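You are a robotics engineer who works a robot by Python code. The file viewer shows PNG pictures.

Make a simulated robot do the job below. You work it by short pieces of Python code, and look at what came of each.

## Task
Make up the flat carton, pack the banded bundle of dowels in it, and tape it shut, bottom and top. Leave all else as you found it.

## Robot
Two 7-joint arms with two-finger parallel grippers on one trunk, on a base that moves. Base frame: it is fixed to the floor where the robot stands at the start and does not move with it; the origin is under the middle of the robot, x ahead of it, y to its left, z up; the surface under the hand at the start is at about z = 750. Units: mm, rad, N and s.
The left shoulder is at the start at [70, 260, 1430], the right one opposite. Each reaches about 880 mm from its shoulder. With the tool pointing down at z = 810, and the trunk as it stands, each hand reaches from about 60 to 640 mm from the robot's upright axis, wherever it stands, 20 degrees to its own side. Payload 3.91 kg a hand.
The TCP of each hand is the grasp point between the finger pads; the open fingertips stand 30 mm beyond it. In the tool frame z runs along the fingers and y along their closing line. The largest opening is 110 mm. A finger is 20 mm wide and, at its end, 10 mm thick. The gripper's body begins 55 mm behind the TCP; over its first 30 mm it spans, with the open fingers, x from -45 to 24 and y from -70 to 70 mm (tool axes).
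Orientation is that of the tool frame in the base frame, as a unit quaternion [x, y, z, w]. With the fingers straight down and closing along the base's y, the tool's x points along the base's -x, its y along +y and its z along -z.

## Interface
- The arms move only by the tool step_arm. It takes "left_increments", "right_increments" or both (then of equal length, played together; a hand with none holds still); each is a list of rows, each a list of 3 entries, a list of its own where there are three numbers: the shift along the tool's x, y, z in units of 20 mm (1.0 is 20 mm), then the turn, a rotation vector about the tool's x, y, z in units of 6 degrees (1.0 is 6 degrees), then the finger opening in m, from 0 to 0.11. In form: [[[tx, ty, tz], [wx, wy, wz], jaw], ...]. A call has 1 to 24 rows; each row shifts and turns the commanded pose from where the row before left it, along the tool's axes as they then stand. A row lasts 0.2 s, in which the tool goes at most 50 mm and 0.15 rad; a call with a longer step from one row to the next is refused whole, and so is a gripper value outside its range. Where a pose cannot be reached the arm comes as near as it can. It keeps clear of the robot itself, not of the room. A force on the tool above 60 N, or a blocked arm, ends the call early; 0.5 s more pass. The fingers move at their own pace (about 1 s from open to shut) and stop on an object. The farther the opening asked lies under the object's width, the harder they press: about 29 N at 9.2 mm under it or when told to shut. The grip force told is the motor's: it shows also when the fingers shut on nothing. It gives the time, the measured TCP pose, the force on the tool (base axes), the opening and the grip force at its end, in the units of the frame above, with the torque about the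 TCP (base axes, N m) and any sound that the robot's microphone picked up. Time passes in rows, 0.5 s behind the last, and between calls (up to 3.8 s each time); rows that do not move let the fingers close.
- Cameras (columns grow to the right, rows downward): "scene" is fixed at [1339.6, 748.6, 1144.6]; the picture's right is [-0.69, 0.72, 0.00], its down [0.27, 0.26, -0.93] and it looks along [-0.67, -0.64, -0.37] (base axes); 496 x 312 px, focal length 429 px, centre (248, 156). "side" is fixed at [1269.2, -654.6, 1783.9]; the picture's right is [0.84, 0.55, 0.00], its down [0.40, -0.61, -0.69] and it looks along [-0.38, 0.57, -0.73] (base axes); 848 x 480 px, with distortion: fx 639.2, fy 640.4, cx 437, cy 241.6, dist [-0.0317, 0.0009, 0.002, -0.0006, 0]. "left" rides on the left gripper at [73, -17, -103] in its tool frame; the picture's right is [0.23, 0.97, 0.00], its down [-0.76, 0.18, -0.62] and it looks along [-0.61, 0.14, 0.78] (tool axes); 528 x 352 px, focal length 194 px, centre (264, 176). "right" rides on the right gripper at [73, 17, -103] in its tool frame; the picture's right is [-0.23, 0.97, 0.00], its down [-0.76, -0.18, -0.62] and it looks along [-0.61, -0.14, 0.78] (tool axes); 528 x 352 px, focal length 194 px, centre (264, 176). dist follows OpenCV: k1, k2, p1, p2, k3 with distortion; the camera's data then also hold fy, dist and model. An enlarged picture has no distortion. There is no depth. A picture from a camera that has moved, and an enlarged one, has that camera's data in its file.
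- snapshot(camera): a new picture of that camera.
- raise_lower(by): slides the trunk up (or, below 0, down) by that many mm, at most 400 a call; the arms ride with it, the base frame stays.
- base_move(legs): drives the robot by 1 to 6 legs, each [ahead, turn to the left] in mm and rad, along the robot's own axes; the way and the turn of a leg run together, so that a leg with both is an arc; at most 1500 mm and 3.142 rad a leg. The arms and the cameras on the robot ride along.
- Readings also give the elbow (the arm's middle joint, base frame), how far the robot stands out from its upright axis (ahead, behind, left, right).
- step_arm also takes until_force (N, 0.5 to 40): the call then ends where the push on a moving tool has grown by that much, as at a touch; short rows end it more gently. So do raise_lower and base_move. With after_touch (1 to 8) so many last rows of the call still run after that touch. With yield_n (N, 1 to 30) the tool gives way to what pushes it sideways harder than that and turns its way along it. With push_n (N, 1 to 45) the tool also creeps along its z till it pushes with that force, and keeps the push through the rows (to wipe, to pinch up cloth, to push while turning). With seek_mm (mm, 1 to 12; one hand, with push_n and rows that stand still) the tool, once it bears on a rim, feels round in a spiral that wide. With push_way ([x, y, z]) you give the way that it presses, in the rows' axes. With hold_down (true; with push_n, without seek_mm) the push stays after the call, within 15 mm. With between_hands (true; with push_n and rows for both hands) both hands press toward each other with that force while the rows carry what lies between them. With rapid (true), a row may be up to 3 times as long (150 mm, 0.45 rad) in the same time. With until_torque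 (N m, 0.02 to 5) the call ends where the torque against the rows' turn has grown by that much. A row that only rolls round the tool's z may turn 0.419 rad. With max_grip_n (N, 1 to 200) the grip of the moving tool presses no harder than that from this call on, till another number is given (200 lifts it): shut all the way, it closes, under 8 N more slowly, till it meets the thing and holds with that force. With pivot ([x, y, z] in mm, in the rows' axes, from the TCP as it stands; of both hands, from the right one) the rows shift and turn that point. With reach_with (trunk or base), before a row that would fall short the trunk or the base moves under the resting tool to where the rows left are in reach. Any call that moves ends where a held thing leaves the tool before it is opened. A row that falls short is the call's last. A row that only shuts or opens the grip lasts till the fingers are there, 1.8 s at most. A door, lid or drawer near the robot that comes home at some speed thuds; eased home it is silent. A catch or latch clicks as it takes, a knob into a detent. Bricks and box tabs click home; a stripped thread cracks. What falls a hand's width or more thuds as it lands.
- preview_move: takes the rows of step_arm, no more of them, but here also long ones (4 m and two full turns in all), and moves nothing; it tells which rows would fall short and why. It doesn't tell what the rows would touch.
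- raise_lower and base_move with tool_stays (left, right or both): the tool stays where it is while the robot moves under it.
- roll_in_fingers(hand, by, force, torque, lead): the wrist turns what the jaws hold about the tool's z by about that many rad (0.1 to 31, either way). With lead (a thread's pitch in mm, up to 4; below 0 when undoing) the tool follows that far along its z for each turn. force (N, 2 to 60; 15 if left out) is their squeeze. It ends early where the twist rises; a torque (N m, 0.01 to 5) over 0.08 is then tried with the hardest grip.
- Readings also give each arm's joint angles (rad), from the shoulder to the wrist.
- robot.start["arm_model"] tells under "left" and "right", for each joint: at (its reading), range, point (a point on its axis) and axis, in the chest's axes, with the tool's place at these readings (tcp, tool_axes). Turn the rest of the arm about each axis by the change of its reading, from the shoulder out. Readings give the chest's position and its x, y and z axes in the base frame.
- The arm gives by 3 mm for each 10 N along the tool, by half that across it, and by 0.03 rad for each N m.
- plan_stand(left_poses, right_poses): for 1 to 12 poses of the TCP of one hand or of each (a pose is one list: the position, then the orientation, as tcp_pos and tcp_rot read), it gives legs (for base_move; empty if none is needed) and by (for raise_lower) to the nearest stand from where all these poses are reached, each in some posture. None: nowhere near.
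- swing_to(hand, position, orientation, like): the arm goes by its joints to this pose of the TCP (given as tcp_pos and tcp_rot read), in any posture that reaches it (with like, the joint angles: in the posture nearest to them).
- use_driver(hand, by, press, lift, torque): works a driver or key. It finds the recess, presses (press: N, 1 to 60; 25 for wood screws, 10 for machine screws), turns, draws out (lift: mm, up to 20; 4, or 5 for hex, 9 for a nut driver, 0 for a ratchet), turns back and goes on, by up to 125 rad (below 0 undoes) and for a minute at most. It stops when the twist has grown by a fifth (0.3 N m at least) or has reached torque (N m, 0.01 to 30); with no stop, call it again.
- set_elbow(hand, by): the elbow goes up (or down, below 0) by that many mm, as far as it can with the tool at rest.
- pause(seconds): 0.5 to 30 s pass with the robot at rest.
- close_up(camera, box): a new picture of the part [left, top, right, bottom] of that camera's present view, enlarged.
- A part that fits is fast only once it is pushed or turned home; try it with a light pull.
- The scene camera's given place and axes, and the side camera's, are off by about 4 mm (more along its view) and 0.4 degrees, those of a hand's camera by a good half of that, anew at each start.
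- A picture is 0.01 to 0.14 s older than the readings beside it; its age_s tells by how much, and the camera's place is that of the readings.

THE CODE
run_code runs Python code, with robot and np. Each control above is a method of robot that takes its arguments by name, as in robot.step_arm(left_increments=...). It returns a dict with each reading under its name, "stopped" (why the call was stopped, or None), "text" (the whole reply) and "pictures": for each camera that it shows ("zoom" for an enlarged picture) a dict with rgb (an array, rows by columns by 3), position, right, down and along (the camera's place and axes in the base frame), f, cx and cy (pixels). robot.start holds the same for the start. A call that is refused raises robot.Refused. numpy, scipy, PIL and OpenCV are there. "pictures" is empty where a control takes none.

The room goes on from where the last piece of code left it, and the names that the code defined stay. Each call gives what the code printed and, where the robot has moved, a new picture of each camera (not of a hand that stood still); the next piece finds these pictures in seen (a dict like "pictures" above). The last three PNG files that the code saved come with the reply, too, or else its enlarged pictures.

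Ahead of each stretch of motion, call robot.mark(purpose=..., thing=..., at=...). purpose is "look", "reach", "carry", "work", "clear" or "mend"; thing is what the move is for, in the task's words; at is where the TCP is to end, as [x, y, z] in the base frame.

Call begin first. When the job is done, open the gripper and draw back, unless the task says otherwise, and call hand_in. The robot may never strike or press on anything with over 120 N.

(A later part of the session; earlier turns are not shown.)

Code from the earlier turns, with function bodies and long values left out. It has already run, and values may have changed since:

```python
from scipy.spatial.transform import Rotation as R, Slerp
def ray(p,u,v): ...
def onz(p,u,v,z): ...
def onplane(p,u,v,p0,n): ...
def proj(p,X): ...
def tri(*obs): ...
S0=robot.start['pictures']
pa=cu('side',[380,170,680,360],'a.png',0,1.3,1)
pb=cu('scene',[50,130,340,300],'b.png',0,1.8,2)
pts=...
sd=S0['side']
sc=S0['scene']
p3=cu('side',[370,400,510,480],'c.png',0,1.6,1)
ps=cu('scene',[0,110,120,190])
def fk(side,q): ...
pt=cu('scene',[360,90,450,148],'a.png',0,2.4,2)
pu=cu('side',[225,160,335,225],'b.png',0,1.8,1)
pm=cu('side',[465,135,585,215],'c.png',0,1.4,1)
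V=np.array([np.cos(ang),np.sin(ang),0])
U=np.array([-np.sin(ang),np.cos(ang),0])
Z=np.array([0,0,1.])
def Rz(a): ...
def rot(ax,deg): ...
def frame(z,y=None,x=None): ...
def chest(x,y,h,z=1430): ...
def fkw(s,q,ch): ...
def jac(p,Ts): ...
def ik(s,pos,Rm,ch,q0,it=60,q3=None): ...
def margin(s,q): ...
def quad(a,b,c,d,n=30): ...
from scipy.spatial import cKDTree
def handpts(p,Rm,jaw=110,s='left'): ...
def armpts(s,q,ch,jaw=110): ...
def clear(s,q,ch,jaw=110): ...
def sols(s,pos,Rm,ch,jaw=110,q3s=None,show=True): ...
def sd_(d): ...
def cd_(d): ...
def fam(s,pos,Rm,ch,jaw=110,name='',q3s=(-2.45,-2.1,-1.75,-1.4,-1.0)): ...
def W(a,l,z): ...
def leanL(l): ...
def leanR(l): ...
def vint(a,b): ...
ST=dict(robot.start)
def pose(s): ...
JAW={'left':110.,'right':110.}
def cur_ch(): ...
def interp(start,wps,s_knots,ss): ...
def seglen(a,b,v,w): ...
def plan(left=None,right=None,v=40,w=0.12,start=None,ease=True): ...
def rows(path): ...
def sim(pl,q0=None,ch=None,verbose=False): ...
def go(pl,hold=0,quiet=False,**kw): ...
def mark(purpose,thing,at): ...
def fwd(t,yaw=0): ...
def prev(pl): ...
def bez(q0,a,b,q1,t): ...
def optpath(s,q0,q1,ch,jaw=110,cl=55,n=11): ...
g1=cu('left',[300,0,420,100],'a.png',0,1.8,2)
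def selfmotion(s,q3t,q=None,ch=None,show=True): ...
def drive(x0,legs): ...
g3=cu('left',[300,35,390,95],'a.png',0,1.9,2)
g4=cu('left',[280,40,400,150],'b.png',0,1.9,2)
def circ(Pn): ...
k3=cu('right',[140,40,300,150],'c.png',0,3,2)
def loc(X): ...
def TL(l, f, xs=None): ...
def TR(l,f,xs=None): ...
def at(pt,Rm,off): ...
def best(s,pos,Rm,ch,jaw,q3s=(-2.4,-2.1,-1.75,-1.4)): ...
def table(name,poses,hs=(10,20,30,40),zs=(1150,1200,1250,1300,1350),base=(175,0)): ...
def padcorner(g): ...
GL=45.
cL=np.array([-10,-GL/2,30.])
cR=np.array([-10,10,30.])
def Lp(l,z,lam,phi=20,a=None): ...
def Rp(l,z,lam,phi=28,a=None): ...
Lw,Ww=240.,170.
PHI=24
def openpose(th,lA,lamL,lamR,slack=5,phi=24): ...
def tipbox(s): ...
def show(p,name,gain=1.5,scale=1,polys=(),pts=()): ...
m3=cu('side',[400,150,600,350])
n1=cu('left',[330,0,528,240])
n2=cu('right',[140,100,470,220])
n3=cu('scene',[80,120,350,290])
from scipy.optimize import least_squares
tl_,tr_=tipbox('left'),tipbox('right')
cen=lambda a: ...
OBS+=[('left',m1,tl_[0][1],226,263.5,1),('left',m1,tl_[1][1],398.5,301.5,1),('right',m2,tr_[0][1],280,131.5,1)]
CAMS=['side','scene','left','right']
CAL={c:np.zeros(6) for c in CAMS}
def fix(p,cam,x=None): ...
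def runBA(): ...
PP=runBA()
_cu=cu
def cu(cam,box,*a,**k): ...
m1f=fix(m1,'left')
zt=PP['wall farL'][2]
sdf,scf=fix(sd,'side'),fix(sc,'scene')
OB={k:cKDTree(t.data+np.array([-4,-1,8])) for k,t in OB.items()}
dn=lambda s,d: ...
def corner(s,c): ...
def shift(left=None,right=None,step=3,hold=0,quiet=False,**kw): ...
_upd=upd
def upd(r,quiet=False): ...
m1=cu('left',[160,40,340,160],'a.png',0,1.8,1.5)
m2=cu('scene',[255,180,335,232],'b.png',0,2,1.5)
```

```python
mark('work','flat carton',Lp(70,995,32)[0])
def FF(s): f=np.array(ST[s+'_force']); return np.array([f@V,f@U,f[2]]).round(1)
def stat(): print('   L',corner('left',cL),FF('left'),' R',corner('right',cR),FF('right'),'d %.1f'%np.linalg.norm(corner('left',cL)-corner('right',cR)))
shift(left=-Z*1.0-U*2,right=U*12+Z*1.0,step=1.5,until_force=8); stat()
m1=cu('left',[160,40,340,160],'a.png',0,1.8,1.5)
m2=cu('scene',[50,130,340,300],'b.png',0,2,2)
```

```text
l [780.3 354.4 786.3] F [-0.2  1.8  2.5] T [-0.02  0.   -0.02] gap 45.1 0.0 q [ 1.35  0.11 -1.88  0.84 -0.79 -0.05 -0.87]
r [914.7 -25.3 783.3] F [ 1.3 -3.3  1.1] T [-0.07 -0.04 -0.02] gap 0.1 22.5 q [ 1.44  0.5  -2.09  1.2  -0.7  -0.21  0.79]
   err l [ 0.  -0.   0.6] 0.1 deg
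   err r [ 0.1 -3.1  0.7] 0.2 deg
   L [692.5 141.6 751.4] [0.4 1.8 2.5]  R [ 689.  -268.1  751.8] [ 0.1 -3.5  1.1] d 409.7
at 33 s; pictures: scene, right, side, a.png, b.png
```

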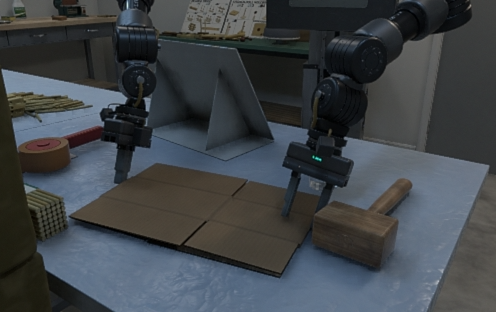

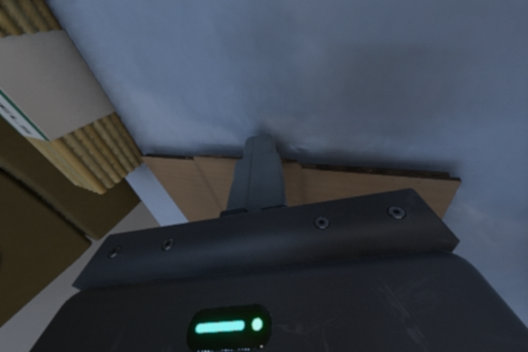

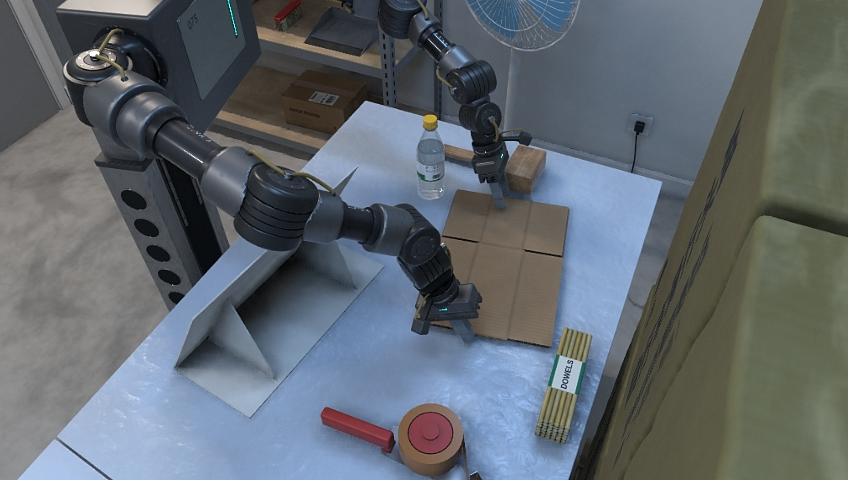

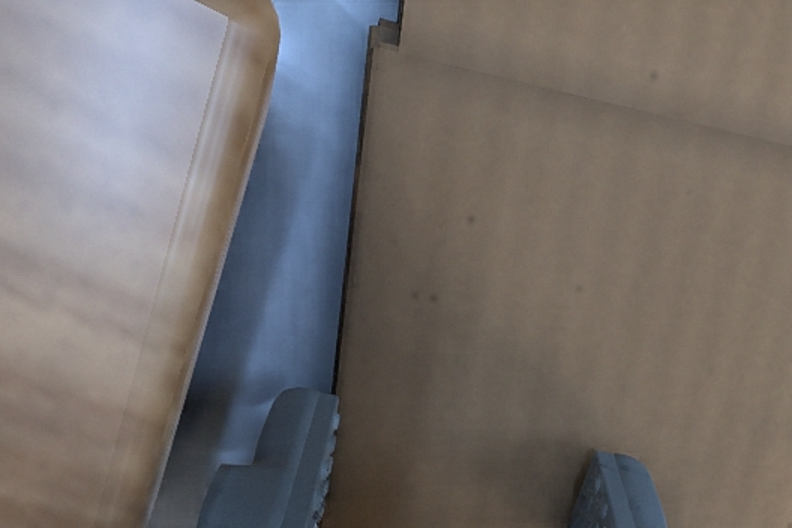

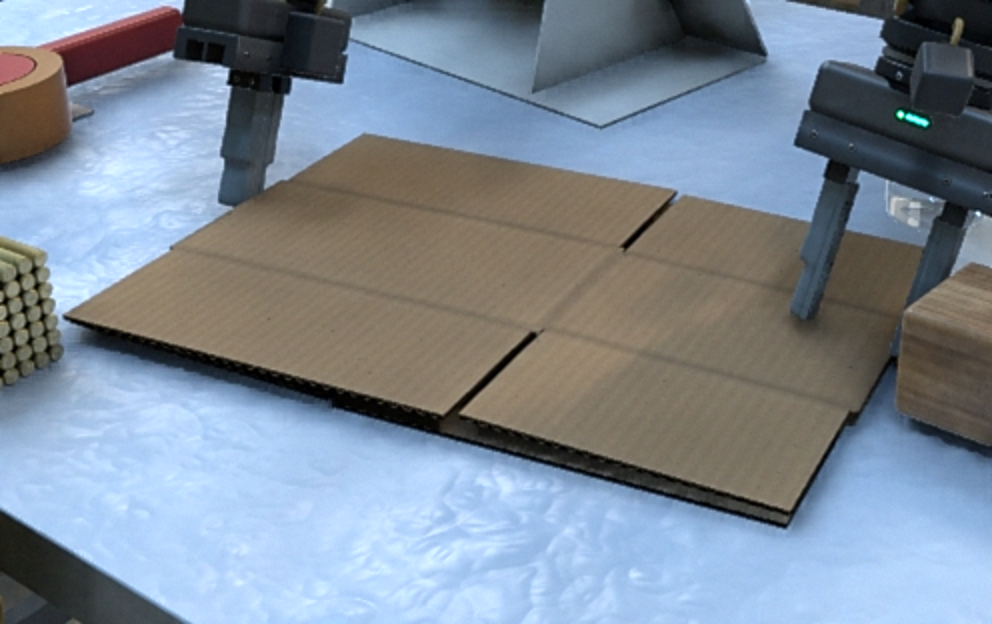

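```python
def Lc(c3,lam,phi=20): Rm=TL(lam,phi); return (at(W(*c3),Rm,cL),Rm,GL)
def Rc(c3,lam,phi=PHI): Rm=TR(lam,phi); return (at(W(*c3),Rm,cR),Rm,0.)
l0,r0=corner('left',cL),corner('right',cR)
wl=[];wr=[]
for th,dl,lam in [(0,-1.5,10),(4,-1.7,10),(9,-2.2,10),(15,-3,10),(22,-5,12),(30,-8,14)]:
    wl.append(Lc(l0+[0,dl,Lw*sd_(th)],lam)); wr.append(Rc(r0+[0,4+dl+Lw*(1-cd_(th)),0],0))
pl={'left':[(*pose('left'),GL)]+[wl[0]]+wl,'right':[(*pose('right'),0)]+[wr[0]]+wr}
go(pl,hold=2); stat()
m1=cu('left',[160,40,340,160],'a.png',0,1.8,1.5)
m2=cu('scene',[50,90,380,300],'b.png',0,2,2)
```

```text
l [782.7 349.2 904.4] F [-0.7 -0.7  0.4] T [0.03 0.   0.  ] gap 45.1 0.0 q [ 1.53  0.21 -1.77  1.09 -0.96 -0.04 -0.78]
r [902.7   3.2 783.2] F [-0.3 -1.1 -0.1] T [-0.02  0.   -0.01] gap 0.1 23.0 q [ 1.44  0.45 -2.07  1.2  -0.73 -0.24  0.83]
  | left_mean force: [-0.58, -0.42, 0.31] / right_mean force: [0.34, -1.22, 0.06]
   err l [ 0.6  0.3 -2.9] 0.4 deg
   err r [-2.4  2.2 -0.1] 0.1 deg
   L [693.3 133.9 868.6] [-0.9 -0.4  0.4]  R [ 687.6 -237.1  751.7] [-0.7 -0.9 -0.1] d 389.0
at 35 s; pictures: scene, right, left, side, a.png, b.png
```

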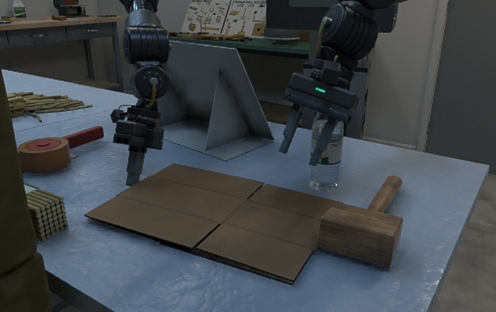

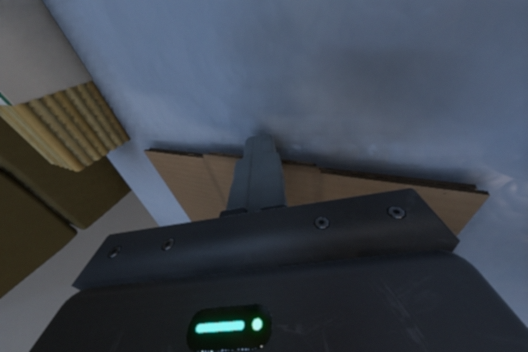

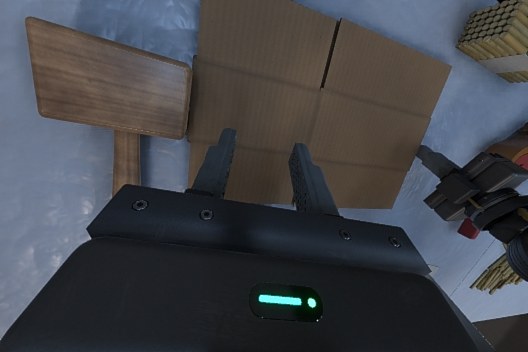

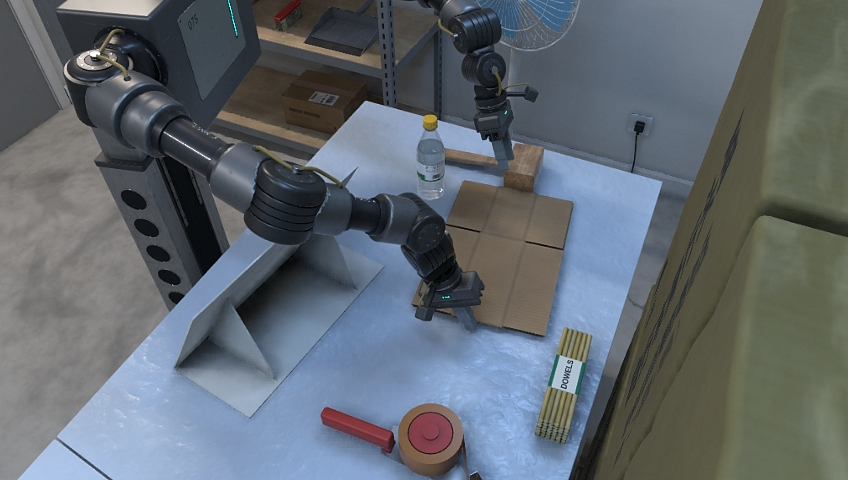

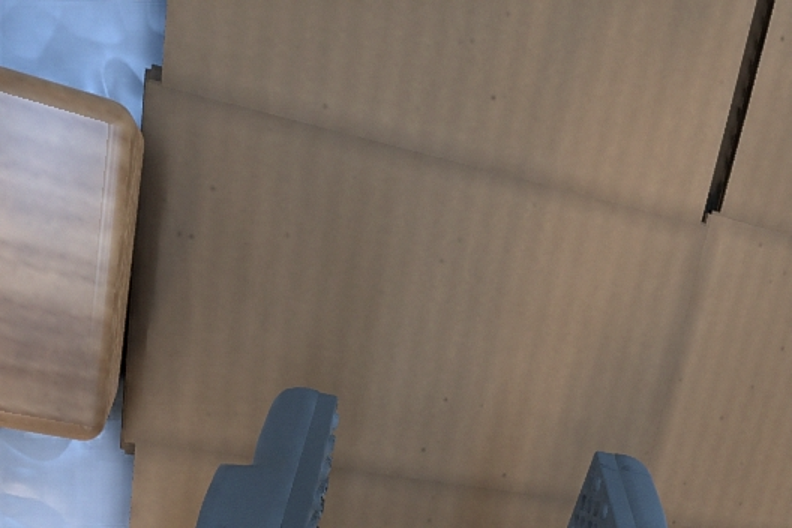

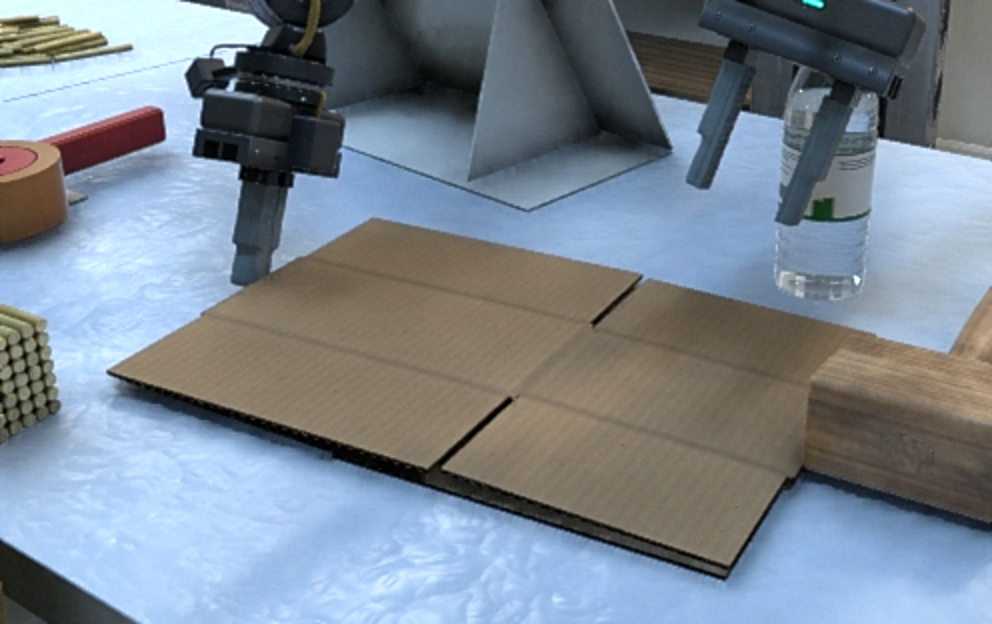

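```python
pa2=cu('side',[400,130,620,350],'a.png',0,1.4,1.5)
pm2=cu('side',[435,135,565,215],'b.png',0,1.4,1)
cRo=np.array([10,10,30.])
def Ro(c3,lam,phi=20): Rm=TR(lam,phi); return (at(W(*c3),Rm,cRo),Rm,0.)
pl=plan(right=[Ro([705,-252,772],20),Ro([719,-227,768],35),Ro([719,-227,757],35),Ro([704,-335,757],35)],left=[Lc([690,130,868],15),Lc([690,130,868],15),Lc([680,80,830],25),Lc([690,75,755],30)]); sim(pl,verbose=True);
```

```text
[782. 348. 904.] [ 1.53  0.21 -1.76  1.09 -0.96 -0.03 -0.77] 0 {'board': 279, 'bottle': 78, 'mallet': 64, 'table': 118}
    [781. 346. 904.] [ 1.53  0.22 -1.76  1.09 -0.96 -0.03 -0.77] 0 {'board': 277, 'bottle': 77, 'mallet': 65, 'table': 118}
    [781. 345. 904.] [ 1.53  0.22 -1.76  1.1  -0.95 -0.03 -0.77] 0 {'board': 277, 'bottle': 76, 'mallet': 65, 'table': 118}
    [781. 345. 904.] [ 1.53  0.22 -1.76  1.1  -0.95 -0.03 -0.77] 0 {'board': 277, 'bottle': 76, 'mallet': 65, 'table': 118}
    [781. 345. 904.] [ 1.53  0.22 -1.76  1.1  -0.95 -0.03 -0.77] 0 {'board': 277, 'bottle': 76, 'mallet': 65, 'table': 118}
    [781. 344. 903.] [ 1.52  0.23 -1.75  1.1  -0.94 -0.02 -0.78] 0 {'board': 277, 'bottle': 75, 'mallet': 65, 'table': 116}
    [785. 307. 878.] [ 1.44  0.22 -1.72  1.1  -0.83 -0.01 -0.81] 0 {'board': 256, 'bottle': 60, 'mallet': 79, 'table': 89}
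    [786. 300. 852.] [ 1.38  0.21 -1.72  1.06 -0.75  0.03 -0.86] 0 {'board': 260, 'bottle': 47, 'mallet': 70, 'table': 62}
    [788. 300. 826.] [ 1.34  0.2  -1.74  0.99 -0.7   0.07 -0.91] 0 {'board': 269, 'bottle': 42, 'mallet': 45, 'table': 36}
    [792. 301. 804.] [ 1.3   0.17 -1.75  0.9  -0.65  0.13 -0.96] 0 {'board': 280, 'bottle': 47, 'mallet': 26, 'table': 14}
    [796. 302. 793.] [ 1.28  0.15 -1.76  0.83 -0.63  0.17 -0.98] 0 {'board': 286, 'bottle': 48, 'mallet': 16, 'table': 3}
sim left 11 rows err 0 margin 0.51 {'board': 256, 'bottle': 42, 'mallet': 16, 'table': 3} end [ 1.28  0.15 -1.76  0.83 -0.63  0.17 -0.98]
    [907.   2. 790.] [ 1.45  0.48 -2.06  1.2  -0.7  -0.17  0.79] 0 {'board': 96, 'bottle': 318, 'mallet': 381, 'table': 9}
    [913.   2. 799.] [ 1.45  0.52 -2.04  1.17 -0.64 -0.03  0.73] 0 {'board': 97, 'bottle': 330, 'mallet': 392, 'table': 18}
    [919.   3. 804.] [ 1.43  0.54 -2.01  1.1  -0.6   0.12  0.67] 0 {'board': 93, 'bottle': 342, 'mallet': 400, 'table': 23}
    [925.   7. 805.] [ 1.4   0.54 -1.99  1.01 -0.54  0.27  0.62] 0 {'board': 84, 'bottle': 351, 'mallet': 396, 'table': 24}
    [929.  19. 803.] [ 1.36  0.52 -1.97  0.9  -0.48  0.42  0.58] 0 {'board': 70, 'bottle': 353, 'mallet': 383, 'table': 23}
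    [930.  25. 799.] [ 1.32  0.49 -1.95  0.8  -0.43  0.55  0.56] 0 {'board': 57, 'bottle': 353, 'mallet': 376, 'table': 20}
    [930.  25. 790.] [ 1.3   0.48 -1.95  0.76 -0.42  0.56  0.55] 0 {'board': 50, 'bottle': 353, 'mallet': 376, 'table': 11}
    [932.  18. 789.] [ 1.3   0.49 -1.95  0.76 -0.42  0.58  0.54] 0 {'board': 49, 'bottle': 359, 'mallet': 383, 'table': 10}
    [939. -16. 789.] [ 1.3   0.53 -1.97  0.74 -0.41  0.63  0.52] 0 {'board': 49, 'bottle': 387, 'mallet': 418, 'table': 10}
    [948. -57. 789.] [ 1.29  0.57 -1.99  0.7  -0.4   0.71  0.48] 0 {'board': 48, 'bottle': 422, 'mallet': 460, 'table': 10}
    [953. -81. 789.] [ 1.29  0.59 -2.01  0.65 -0.39  0.76  0.46] 0 {'board': 46, 'bottle': 444, 'mallet': 485, 'table': 10}
sim right 11 rows err 0 margin 0.51 {'board': 46, 'bottle': 318, 'mallet': 376, 'table': 9} end [ 1.29  0.59 -2.01  0.65 -0.39  0.76  0.46]
   arm-arm 262
at 35 s; pictures: a.png, b.png
```

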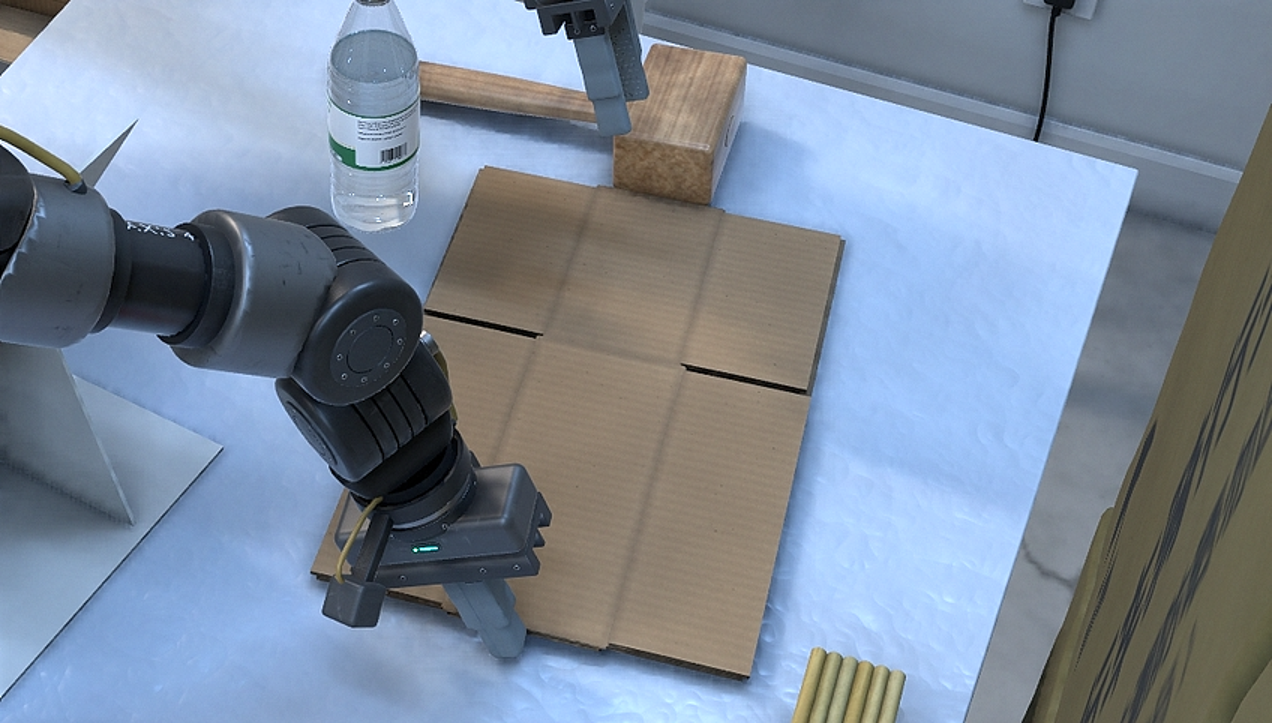

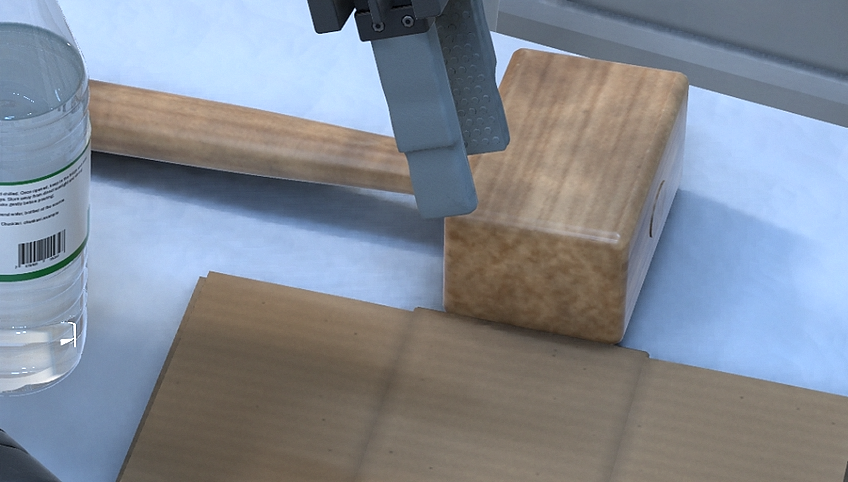

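```python
for n,uv,z in [('NL',(486,167),756.5),('FL',(840,235),756.5),('FR',(749,674),762),('NR',(311,571),762),('wallFR',(605,646),762),('wallNL',(598,186),756.5),('wallFL',(724,209),756.5)]: print(n,loc(onz(pa2,uv[0]/1.5,uv[1]/1.5,z)))
pmf=fix(pm,'side')
print('mallet top before',[loc(onz(pmf,u,v,805)) for u,v in [(286,218),(459,258),(552,97),(387,60)]])
MT=[onz(pm2,u,v,805) for u,v in [(445,214),(627,238),(688,73),(519,48)]]
print('mallet top now',[loc(x) for x in MT])
print('handle',loc(onz(pm2,95,115,777)),loc(onz(pm2,400,160,777)), 'before',loc(onz(pmf,0,107,777)),loc(onz(pmf,305,177,777)))
```

```text
NL [596.2 175.6 756.5]
FL [860.1 160.8 756.5]
FR [ 840.5 -242.2  762. ]
NR [ 567.7 -226.8  762. ]
wallFR [ 754.  -241.5  762. ]
wallNL [681.2 173.6 756.5]
wallFL [775.1 169.6 756.5]
mallet top before [array([685.8, 174. , 805. ]), array([755.5, 165.5, 805. ]), array([779.4, 274.1, 805. ]), array([710.3, 282.9, 805. ])]
mallet top now [array([688.7, 177.2, 805. ]), array([760.7, 179. , 805. ]), array([771.8, 288.5, 805. ]), array([701.7, 289.2, 805. ])]
handle [532.8 240.4 777. ] [661.9 240.3 777. ] before [554.2 250.9 777. ] [685.9 234.7 777. ]
at 35 s; pictures: none, as the robot has not moved
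```

```python
OB['mallet']=cKDTree(np.r_[quad(*[x+Z*4 for x in MT],12),quad(MT[0],MT[1],MT[1]-Z*55,MT[0]-Z*55,12),quad(W(515,226,792),W(695,226,792),W(695,254,792),W(515,254,792),15)])
mark('mend','flat carton',Ro([697,-348,757],35)[0])
go(plan(right=[Ro([695,-255,768],15),Ro([704,-235,772],32),Ro([704.5,-228,764],35)],v=20,w=.1))
shift(right=-Z*12,step=2,until_force=4); print(corner('right',cRo),FF('right'))
def way(s,d): return [float(x) for x in pose(s)[1].T@np.array(d,float)]
U1=U*.998+V*.058
shift(right=-U1*20,step=7,push_n=5,push_way=way('right',-Z)); print(corner('right',cRo),FF('right'))
m2=cu('scene',[50,90,380,300],'b.png',0,2,2)
```

```text
l [783.  348.5 906.5] F [ 0.  -0.1  0.6] T [ 0.01 -0.01 -0.01] gap 45.1 0.0 q [ 1.53  0.21 -1.77  1.09 -0.96 -0.04 -0.78]
r [917.7  18.6 794.9] F [-0.1 -0.5  0.1] T [ 0.01 -0.02  0.01] gap 0.1 22.9 q [ 1.31  0.54 -1.92  0.89 -0.44  0.5   0.54]
   err r [ 0.6 -0.6 -1. ] 0.4 deg
l [782.6 348.6 906.6] F [-0.4  0.4  0.2] T [ 0.    0.   -0.02] gap 45.1 0.0 q [ 1.53  0.21 -1.77  1.09 -0.96 -0.04 -0.78]
r [917.   18.4 788.1] F [-0.5  0.3  2.2] T [-0.01  0.   -0.01] gap 0.1 22.8 q [ 1.29  0.53 -1.92  0.86 -0.43  0.51  0.54]
  | stopped in row 6 (right hand): the force on the tool changed by as much as was asked; the commanded pose now lies on the row's line, as far along as the tool got
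STOPPED stopped in row 6 (right hand): the force on the tool changed by as much as was asked; the commanded pose now lies on the row's line, as far along as the tool got
[ 704.  -228.6  756.2] [-0.4  0.5  2.2]
l [782.5 348.8 906.7] F [-0.5  0.   0.4] T [ 0.02 -0.02 -0.03] gap 45.1 0.1 q [ 1.53  0.21 -1.77  1.09 -0.96 -0.04 -0.78]
r [922.7   1.  786.7] F [0.3 1.7 4.3] T [ 0.11 -0.01 -0.03] gap 0.1 22.8 q [ 1.29  0.55 -1.92  0.84 -0.43  0.55  0.51]
   err r [-0.1  1.7 -1.4] 0.4 deg
[ 703.4 -246.7  754.9] [0.9 1.5 4.3]
at 40 s; pictures: scene, right, side, b.png
```

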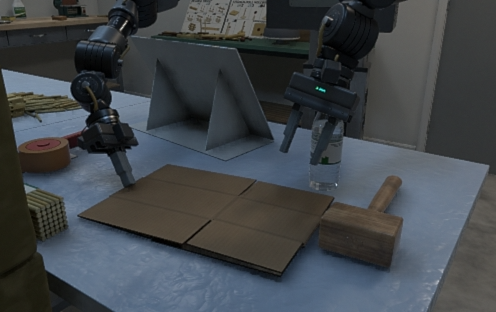

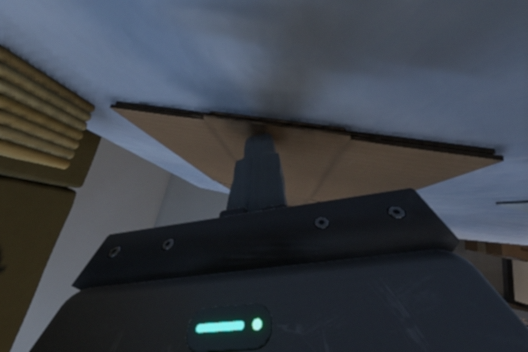

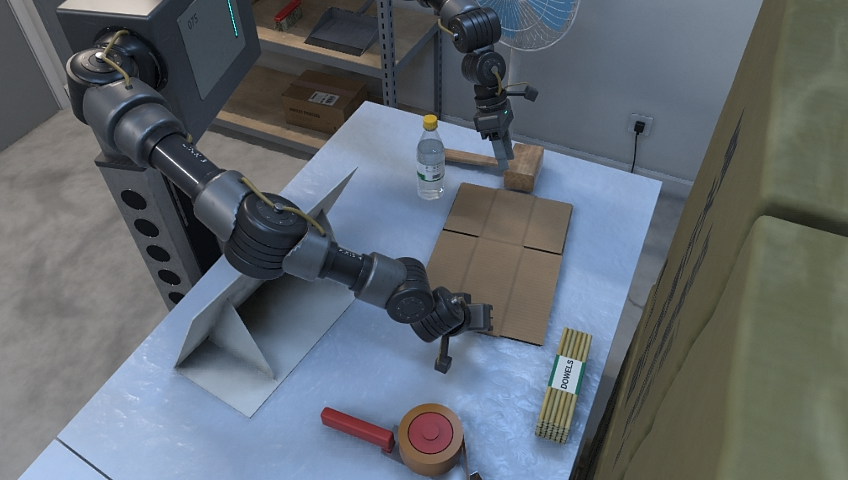

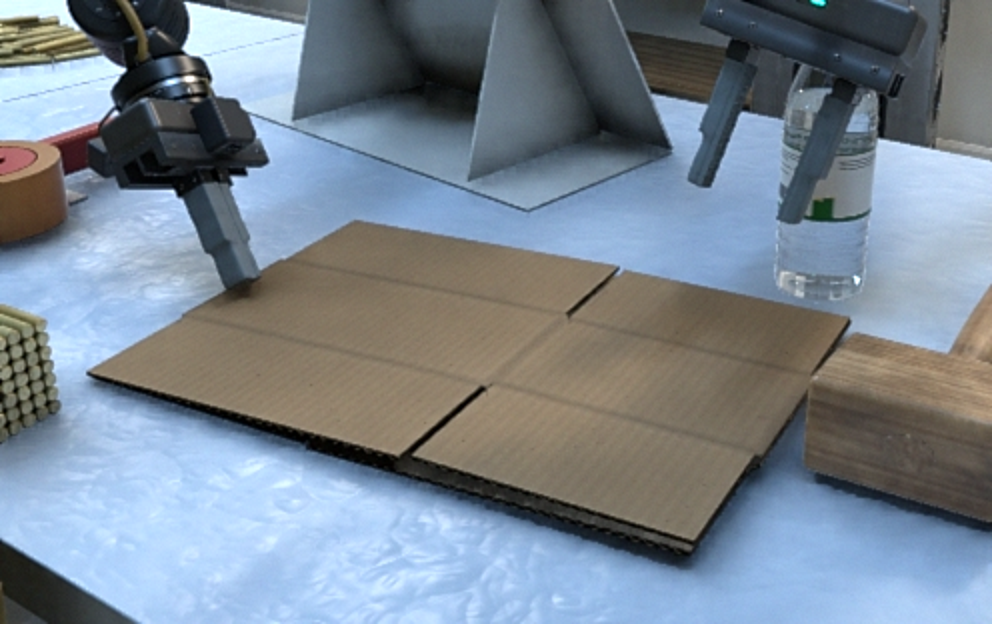

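```python
shift(right=-U1*102,step=17,push_n=5,push_way=way('right',-Z)); print(corner('right',cRo),FF('right'))
pl=plan(left=[Lc([700,75,810],26),Lc([706,60,764],30)],v=30); sim(pl)
mark('mend','flat carton',Lc([706,60,764],30)[0]); go(pl); print(corner('left',cL))
m1=cu('left',[160,20,370,160],'a.png',0,1.8,2)
m2=cu('scene',[190,185,290,265],'b.png',0,2,2)
pa2=cu('side',[400,200,620,400],'c.png',0,1.4,1.5)
```

```text
l [782.6 348.6 906.7] F [-0.5  0.9 -0.2] T [ 0.02  0.01 -0.05] gap 45.1 0.0 q [ 1.53  0.21 -1.77  1.09 -0.96 -0.04 -0.78]
r [952.2 -96.7 788.4] F [0.2 1.6 4.9] T [0.12 0.04 0.  ] gap 0.1 23.0 q [ 1.27  0.6  -1.98  0.62 -0.42  0.8   0.41]
   err r [ 0.1 -0.1  1.7] 0.0 deg
[ 697.6 -348.6  756.6] [0.7 1.4 4.9]
sim left 6 rows err 0 margin 0.45 {'board': 269, 'bottle': 54, 'mallet': 34, 'table': 12} end [ 1.29  0.05 -1.78  0.66 -0.64  0.25 -1.  ]
   arm-arm 348
l [814.2 294.8 799.8] F [ 0.4 -0.1  0.3] T [0.02 0.   0.02] gap 45.1 0.1 q [ 1.28  0.06 -1.78  0.67 -0.64  0.25 -1.01]
r [952.2 -96.9 788.4] F [-0.8  2.4  5.4] T [ 0.11  0.   -0.02] gap 0.1 23.4 q [ 1.27  0.61 -1.98  0.62 -0.42  0.8   0.41]
   err l [-1.6  1.2 -2.6] 0.3 deg
[704.8  61.6 761.4]
at 43 s; pictures: scene, right, left, side, a.png, b.png, c.png
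```

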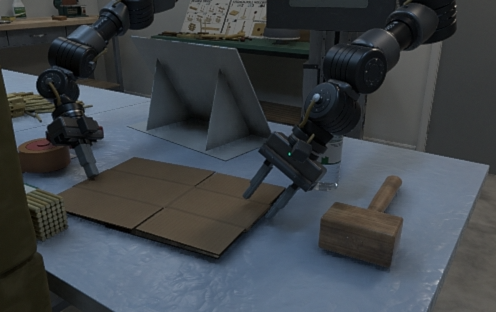

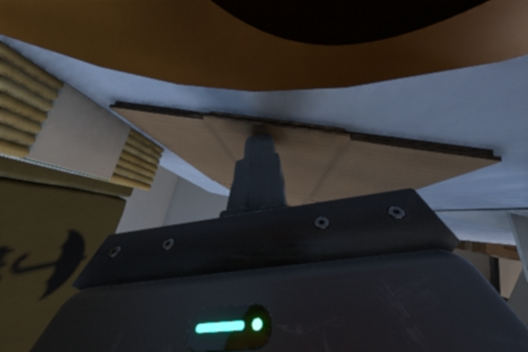

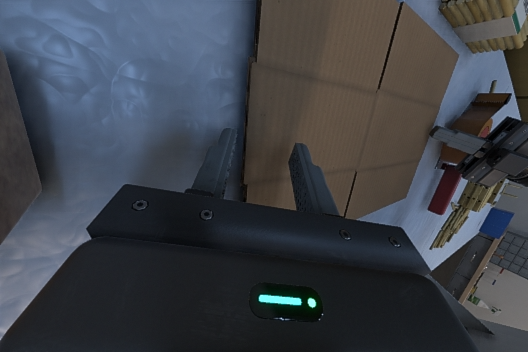

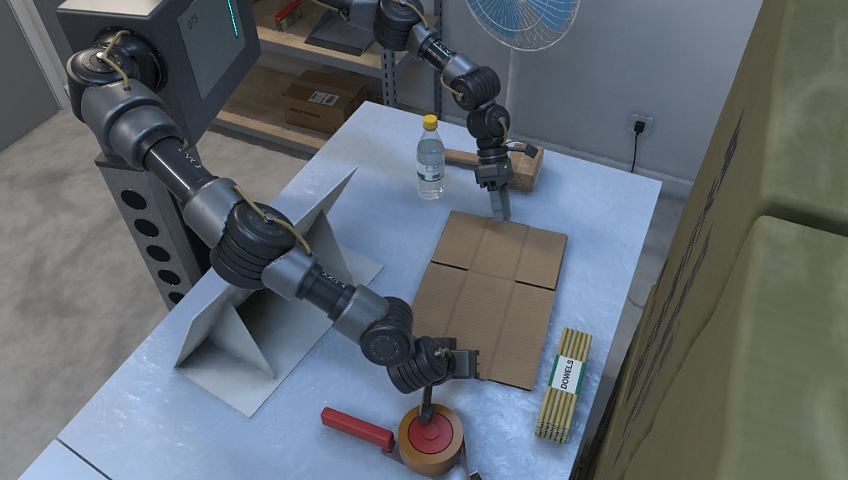

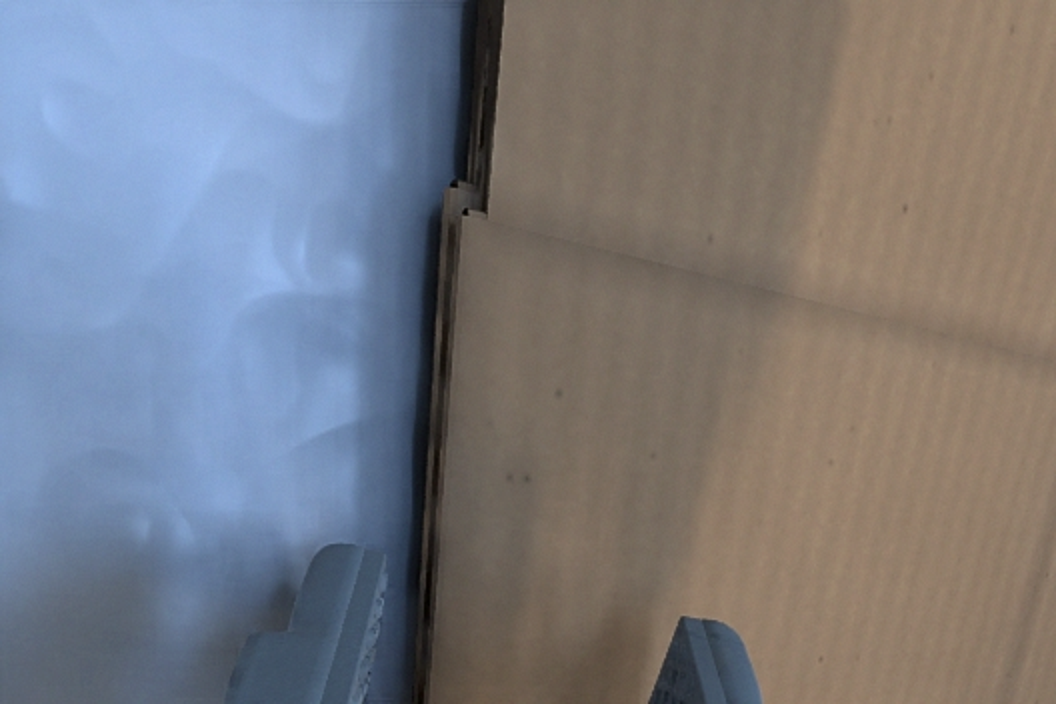

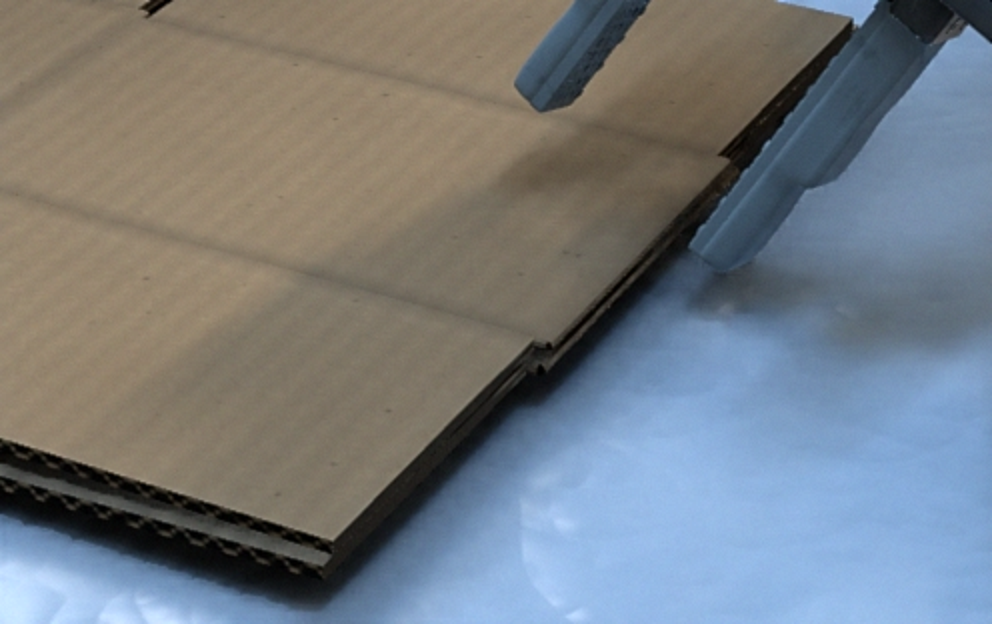

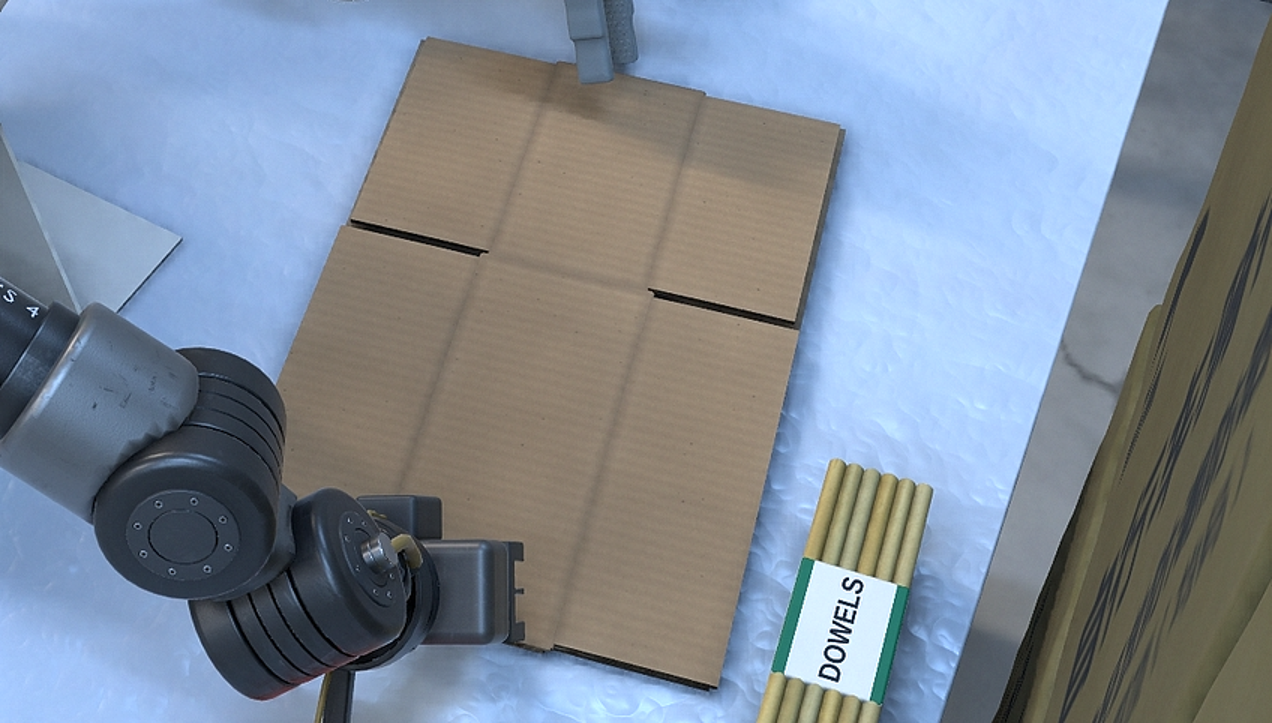

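```python
pz=cu('scene',[0,110,120,190],'a.png',0,1.8,2)
pz2=cu('side',[370,400,510,480],'b.png',0,1.6,1)
m2r=cu('right',[165,70,375,210],'c.png',0,2.2,2)
print('left edge top far',tri((m1,462/2,217/2),(m2,551/2,343/2),(pa2,705/1.5,93/1.5)),'bottom',tri((m1,442/2,190/2),(m2,543/2,375/2)))
for n,uv,z in [('NL',(428,38),764),('FL',(840,124),764),('FR',(719,683),756.5),('wallFR',(549,649),756.5),('wallNL',(558,61),764),('wallFL',(705,93),764)]: print(n,loc(onz(pa2,uv[0]/1.5,uv[1]/1.5,z)))
```

```text
left edge top far (array([882.258, 310.176, 764.262]), [1.1, 0.8, 0.8]) bottom (array([885.546, 311.151, 758.074]), [0.7, 0.7])
NL [591.7  57.7 764. ]
FL [856.5  40.6 764. ]
FR [ 834.  -362.4  756.5]
wallFR [ 746.7 -362.7  756.5]
wallNL [676.7  55.9 764. ]
wallFL [771.5  48.5 764. ]
at 43 s; pictures: a.png, b.png, c.png
```

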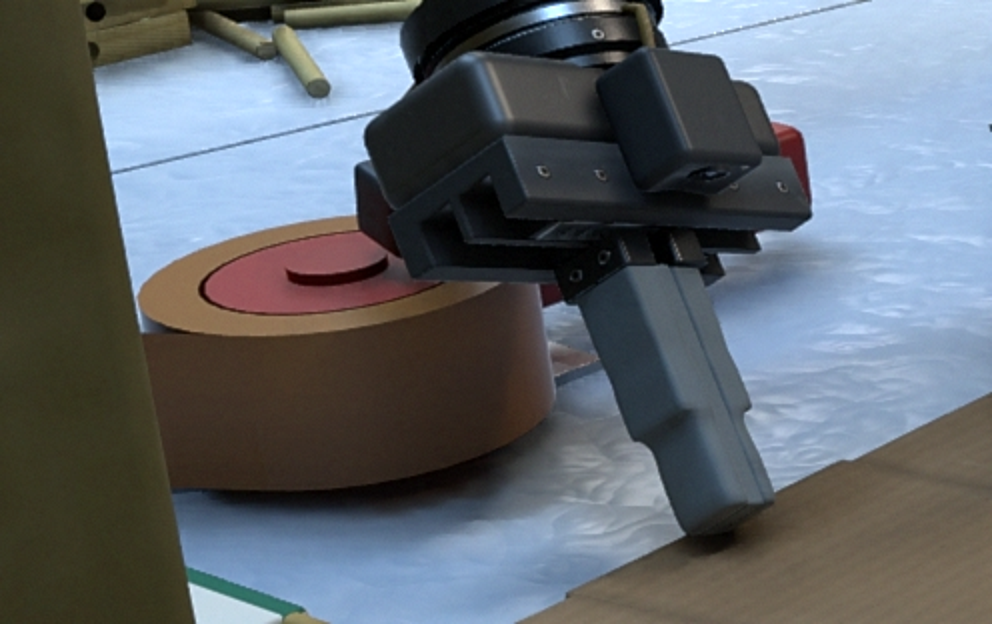

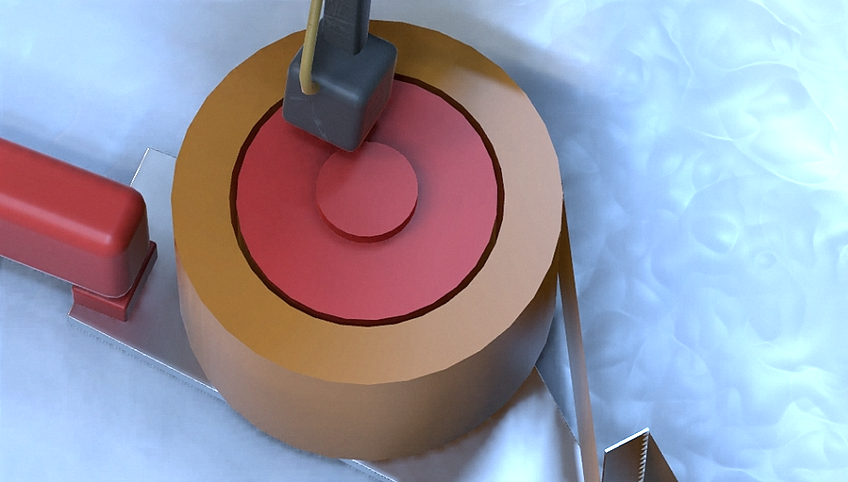

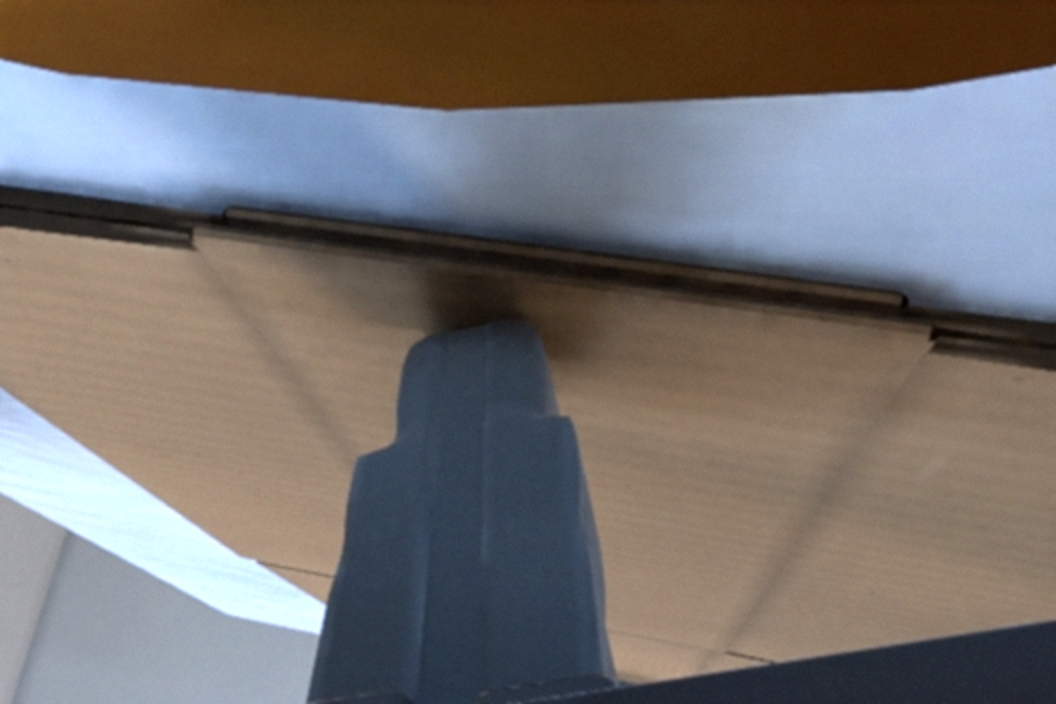

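```python
gunpts=[[987+r_*np.cos(a),-247+r_*np.sin(a),z] for r_,z in [(0,808),(14,808),(28,803),(42,803),(54,803),(54,785),(54,765)] for a in np.linspace(0,6.28,24)]
OB['gun']=cKDTree(np.r_[gunpts,quad([803,-300,794],[915,-268,794],[922,-290,794],[810,-322,794],12),quad([1085,-261,803],[1110,-290,803],[1095,-303,803],[1075,-275,803],5)])
OB['dowels']=cKDTree(np.r_[quad([1081,62,812],[1132,75,812],[1178,-119,812],[1127,-132,812],16),quad([1081,62,812],[1127,-132,812],[1127,-132,750],[1081,62,750],16)])
PSI=-3.6
def Ro(c3,lam,phi=20): Rm=rot(Z,PSI)@TR(lam,phi); return (at(W(*c3),Rm,cRo),Rm,0.)
def Lc(c3,lam,phi=20): Rm=rot(Z,PSI)@TL(lam,phi); return (at(W(*c3),Rm,cL),Rm,GL)
U1=rot(Z,PSI)@U
mark('mend','flat carton',Ro([688,-369,752],26)[0])
pl=plan(right=[Ro([696,-350,765],32),Ro([688,-368.5,765],26)],v=10,w=.08); sim(pl); go(pl); print(corner('right',cRo))
shift(right=W(688,-369,748)-W(*corner('right',cRo)),step=2.5,until_force=4); print(corner('right',cRo),FF('right'))
go(plan(left=[Lc([708,59,752],30,21)],v=1.5,w=.02,ease=False),until_force=3); print(corner('left',cL),FF('left'))
pz=cu('scene',[60,150,130,196],'a.png',0,1.8,1.5)
m2=cu('scene',[220,185,300,240],'b.png',0,2,1.5)
```

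```text
sim right 4 rows err 0 margin 0.61 {'board': 51, 'bottle': 454, 'mallet': 511, 'gun': 9, 'dowels': 126, 'table': 14} end [ 1.34  0.72 -1.95  0.93 -0.52  0.44  0.47]
   arm-arm 350
l [814.5 294.4 799.7] F [0.  0.6 0.7] T [-0.04  0.    0.01] gap 45.1 0.0 q [ 1.28  0.06 -1.78  0.67 -0.64  0.25 -1.  ]
r [ 950.1 -115.7  795.2] F [-1.1 -0.6  0.3] T [0.03 0.   0.02] gap 0.1 22.8 q [ 1.34  0.72 -1.94  0.92 -0.52  0.44  0.46]
   err r [ 2.5 -1.7 -2.7] 0.2 deg
[ 689.8 -370.9  762.3]
l [814.1 294.3 800.1] F [ 0.  -0.3 -0.9] T [-0.02  0.04  0.02] gap 45.1 0.1 q [ 1.28  0.06 -1.78  0.67 -0.64  0.25 -1.  ]
r [ 946.8 -115.   784.1] F [ 0.6 -0.9  3.9] T [0.06 0.   0.  ] gap 0.1 22.7 q [ 1.31  0.71 -1.94  0.9  -0.5   0.44  0.45]
   err r [-1.  -0.5  3.2] 0.3 deg
[ 687.  -369.1  751.2] [ 0.3 -1.1  3.9]
l [815.9 293.5 793.6] F [-1.1  0.4 -0.2] T [0.01 0.04 0.04] gap 45.1 0.0 q [ 1.28  0.03 -1.81  0.6  -0.62  0.3  -1.05]
r [ 946.7 -115.2  784.5] F [-1.  -0.9  1.2] T [0.01 0.   0.  ] gap 0.1 22.7 q [ 1.31  0.72 -1.94  0.9  -0.5   0.44  0.45]
  | stopped in row 7 (left hand): the force on the tool changed by as much as was asked; the commanded pose now lies on the row's line, as far along as the tool got
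STOPPED stopped in row 7 (left hand): the force on the tool changed by as much as was asked; the commanded pose now lies on the row's line, as far along as the tool got
[706.8  59.9 755.3] [-0.9  0.8 -0.2]
at 47 s; pictures: scene, right, left, side, a.png, b.png
```

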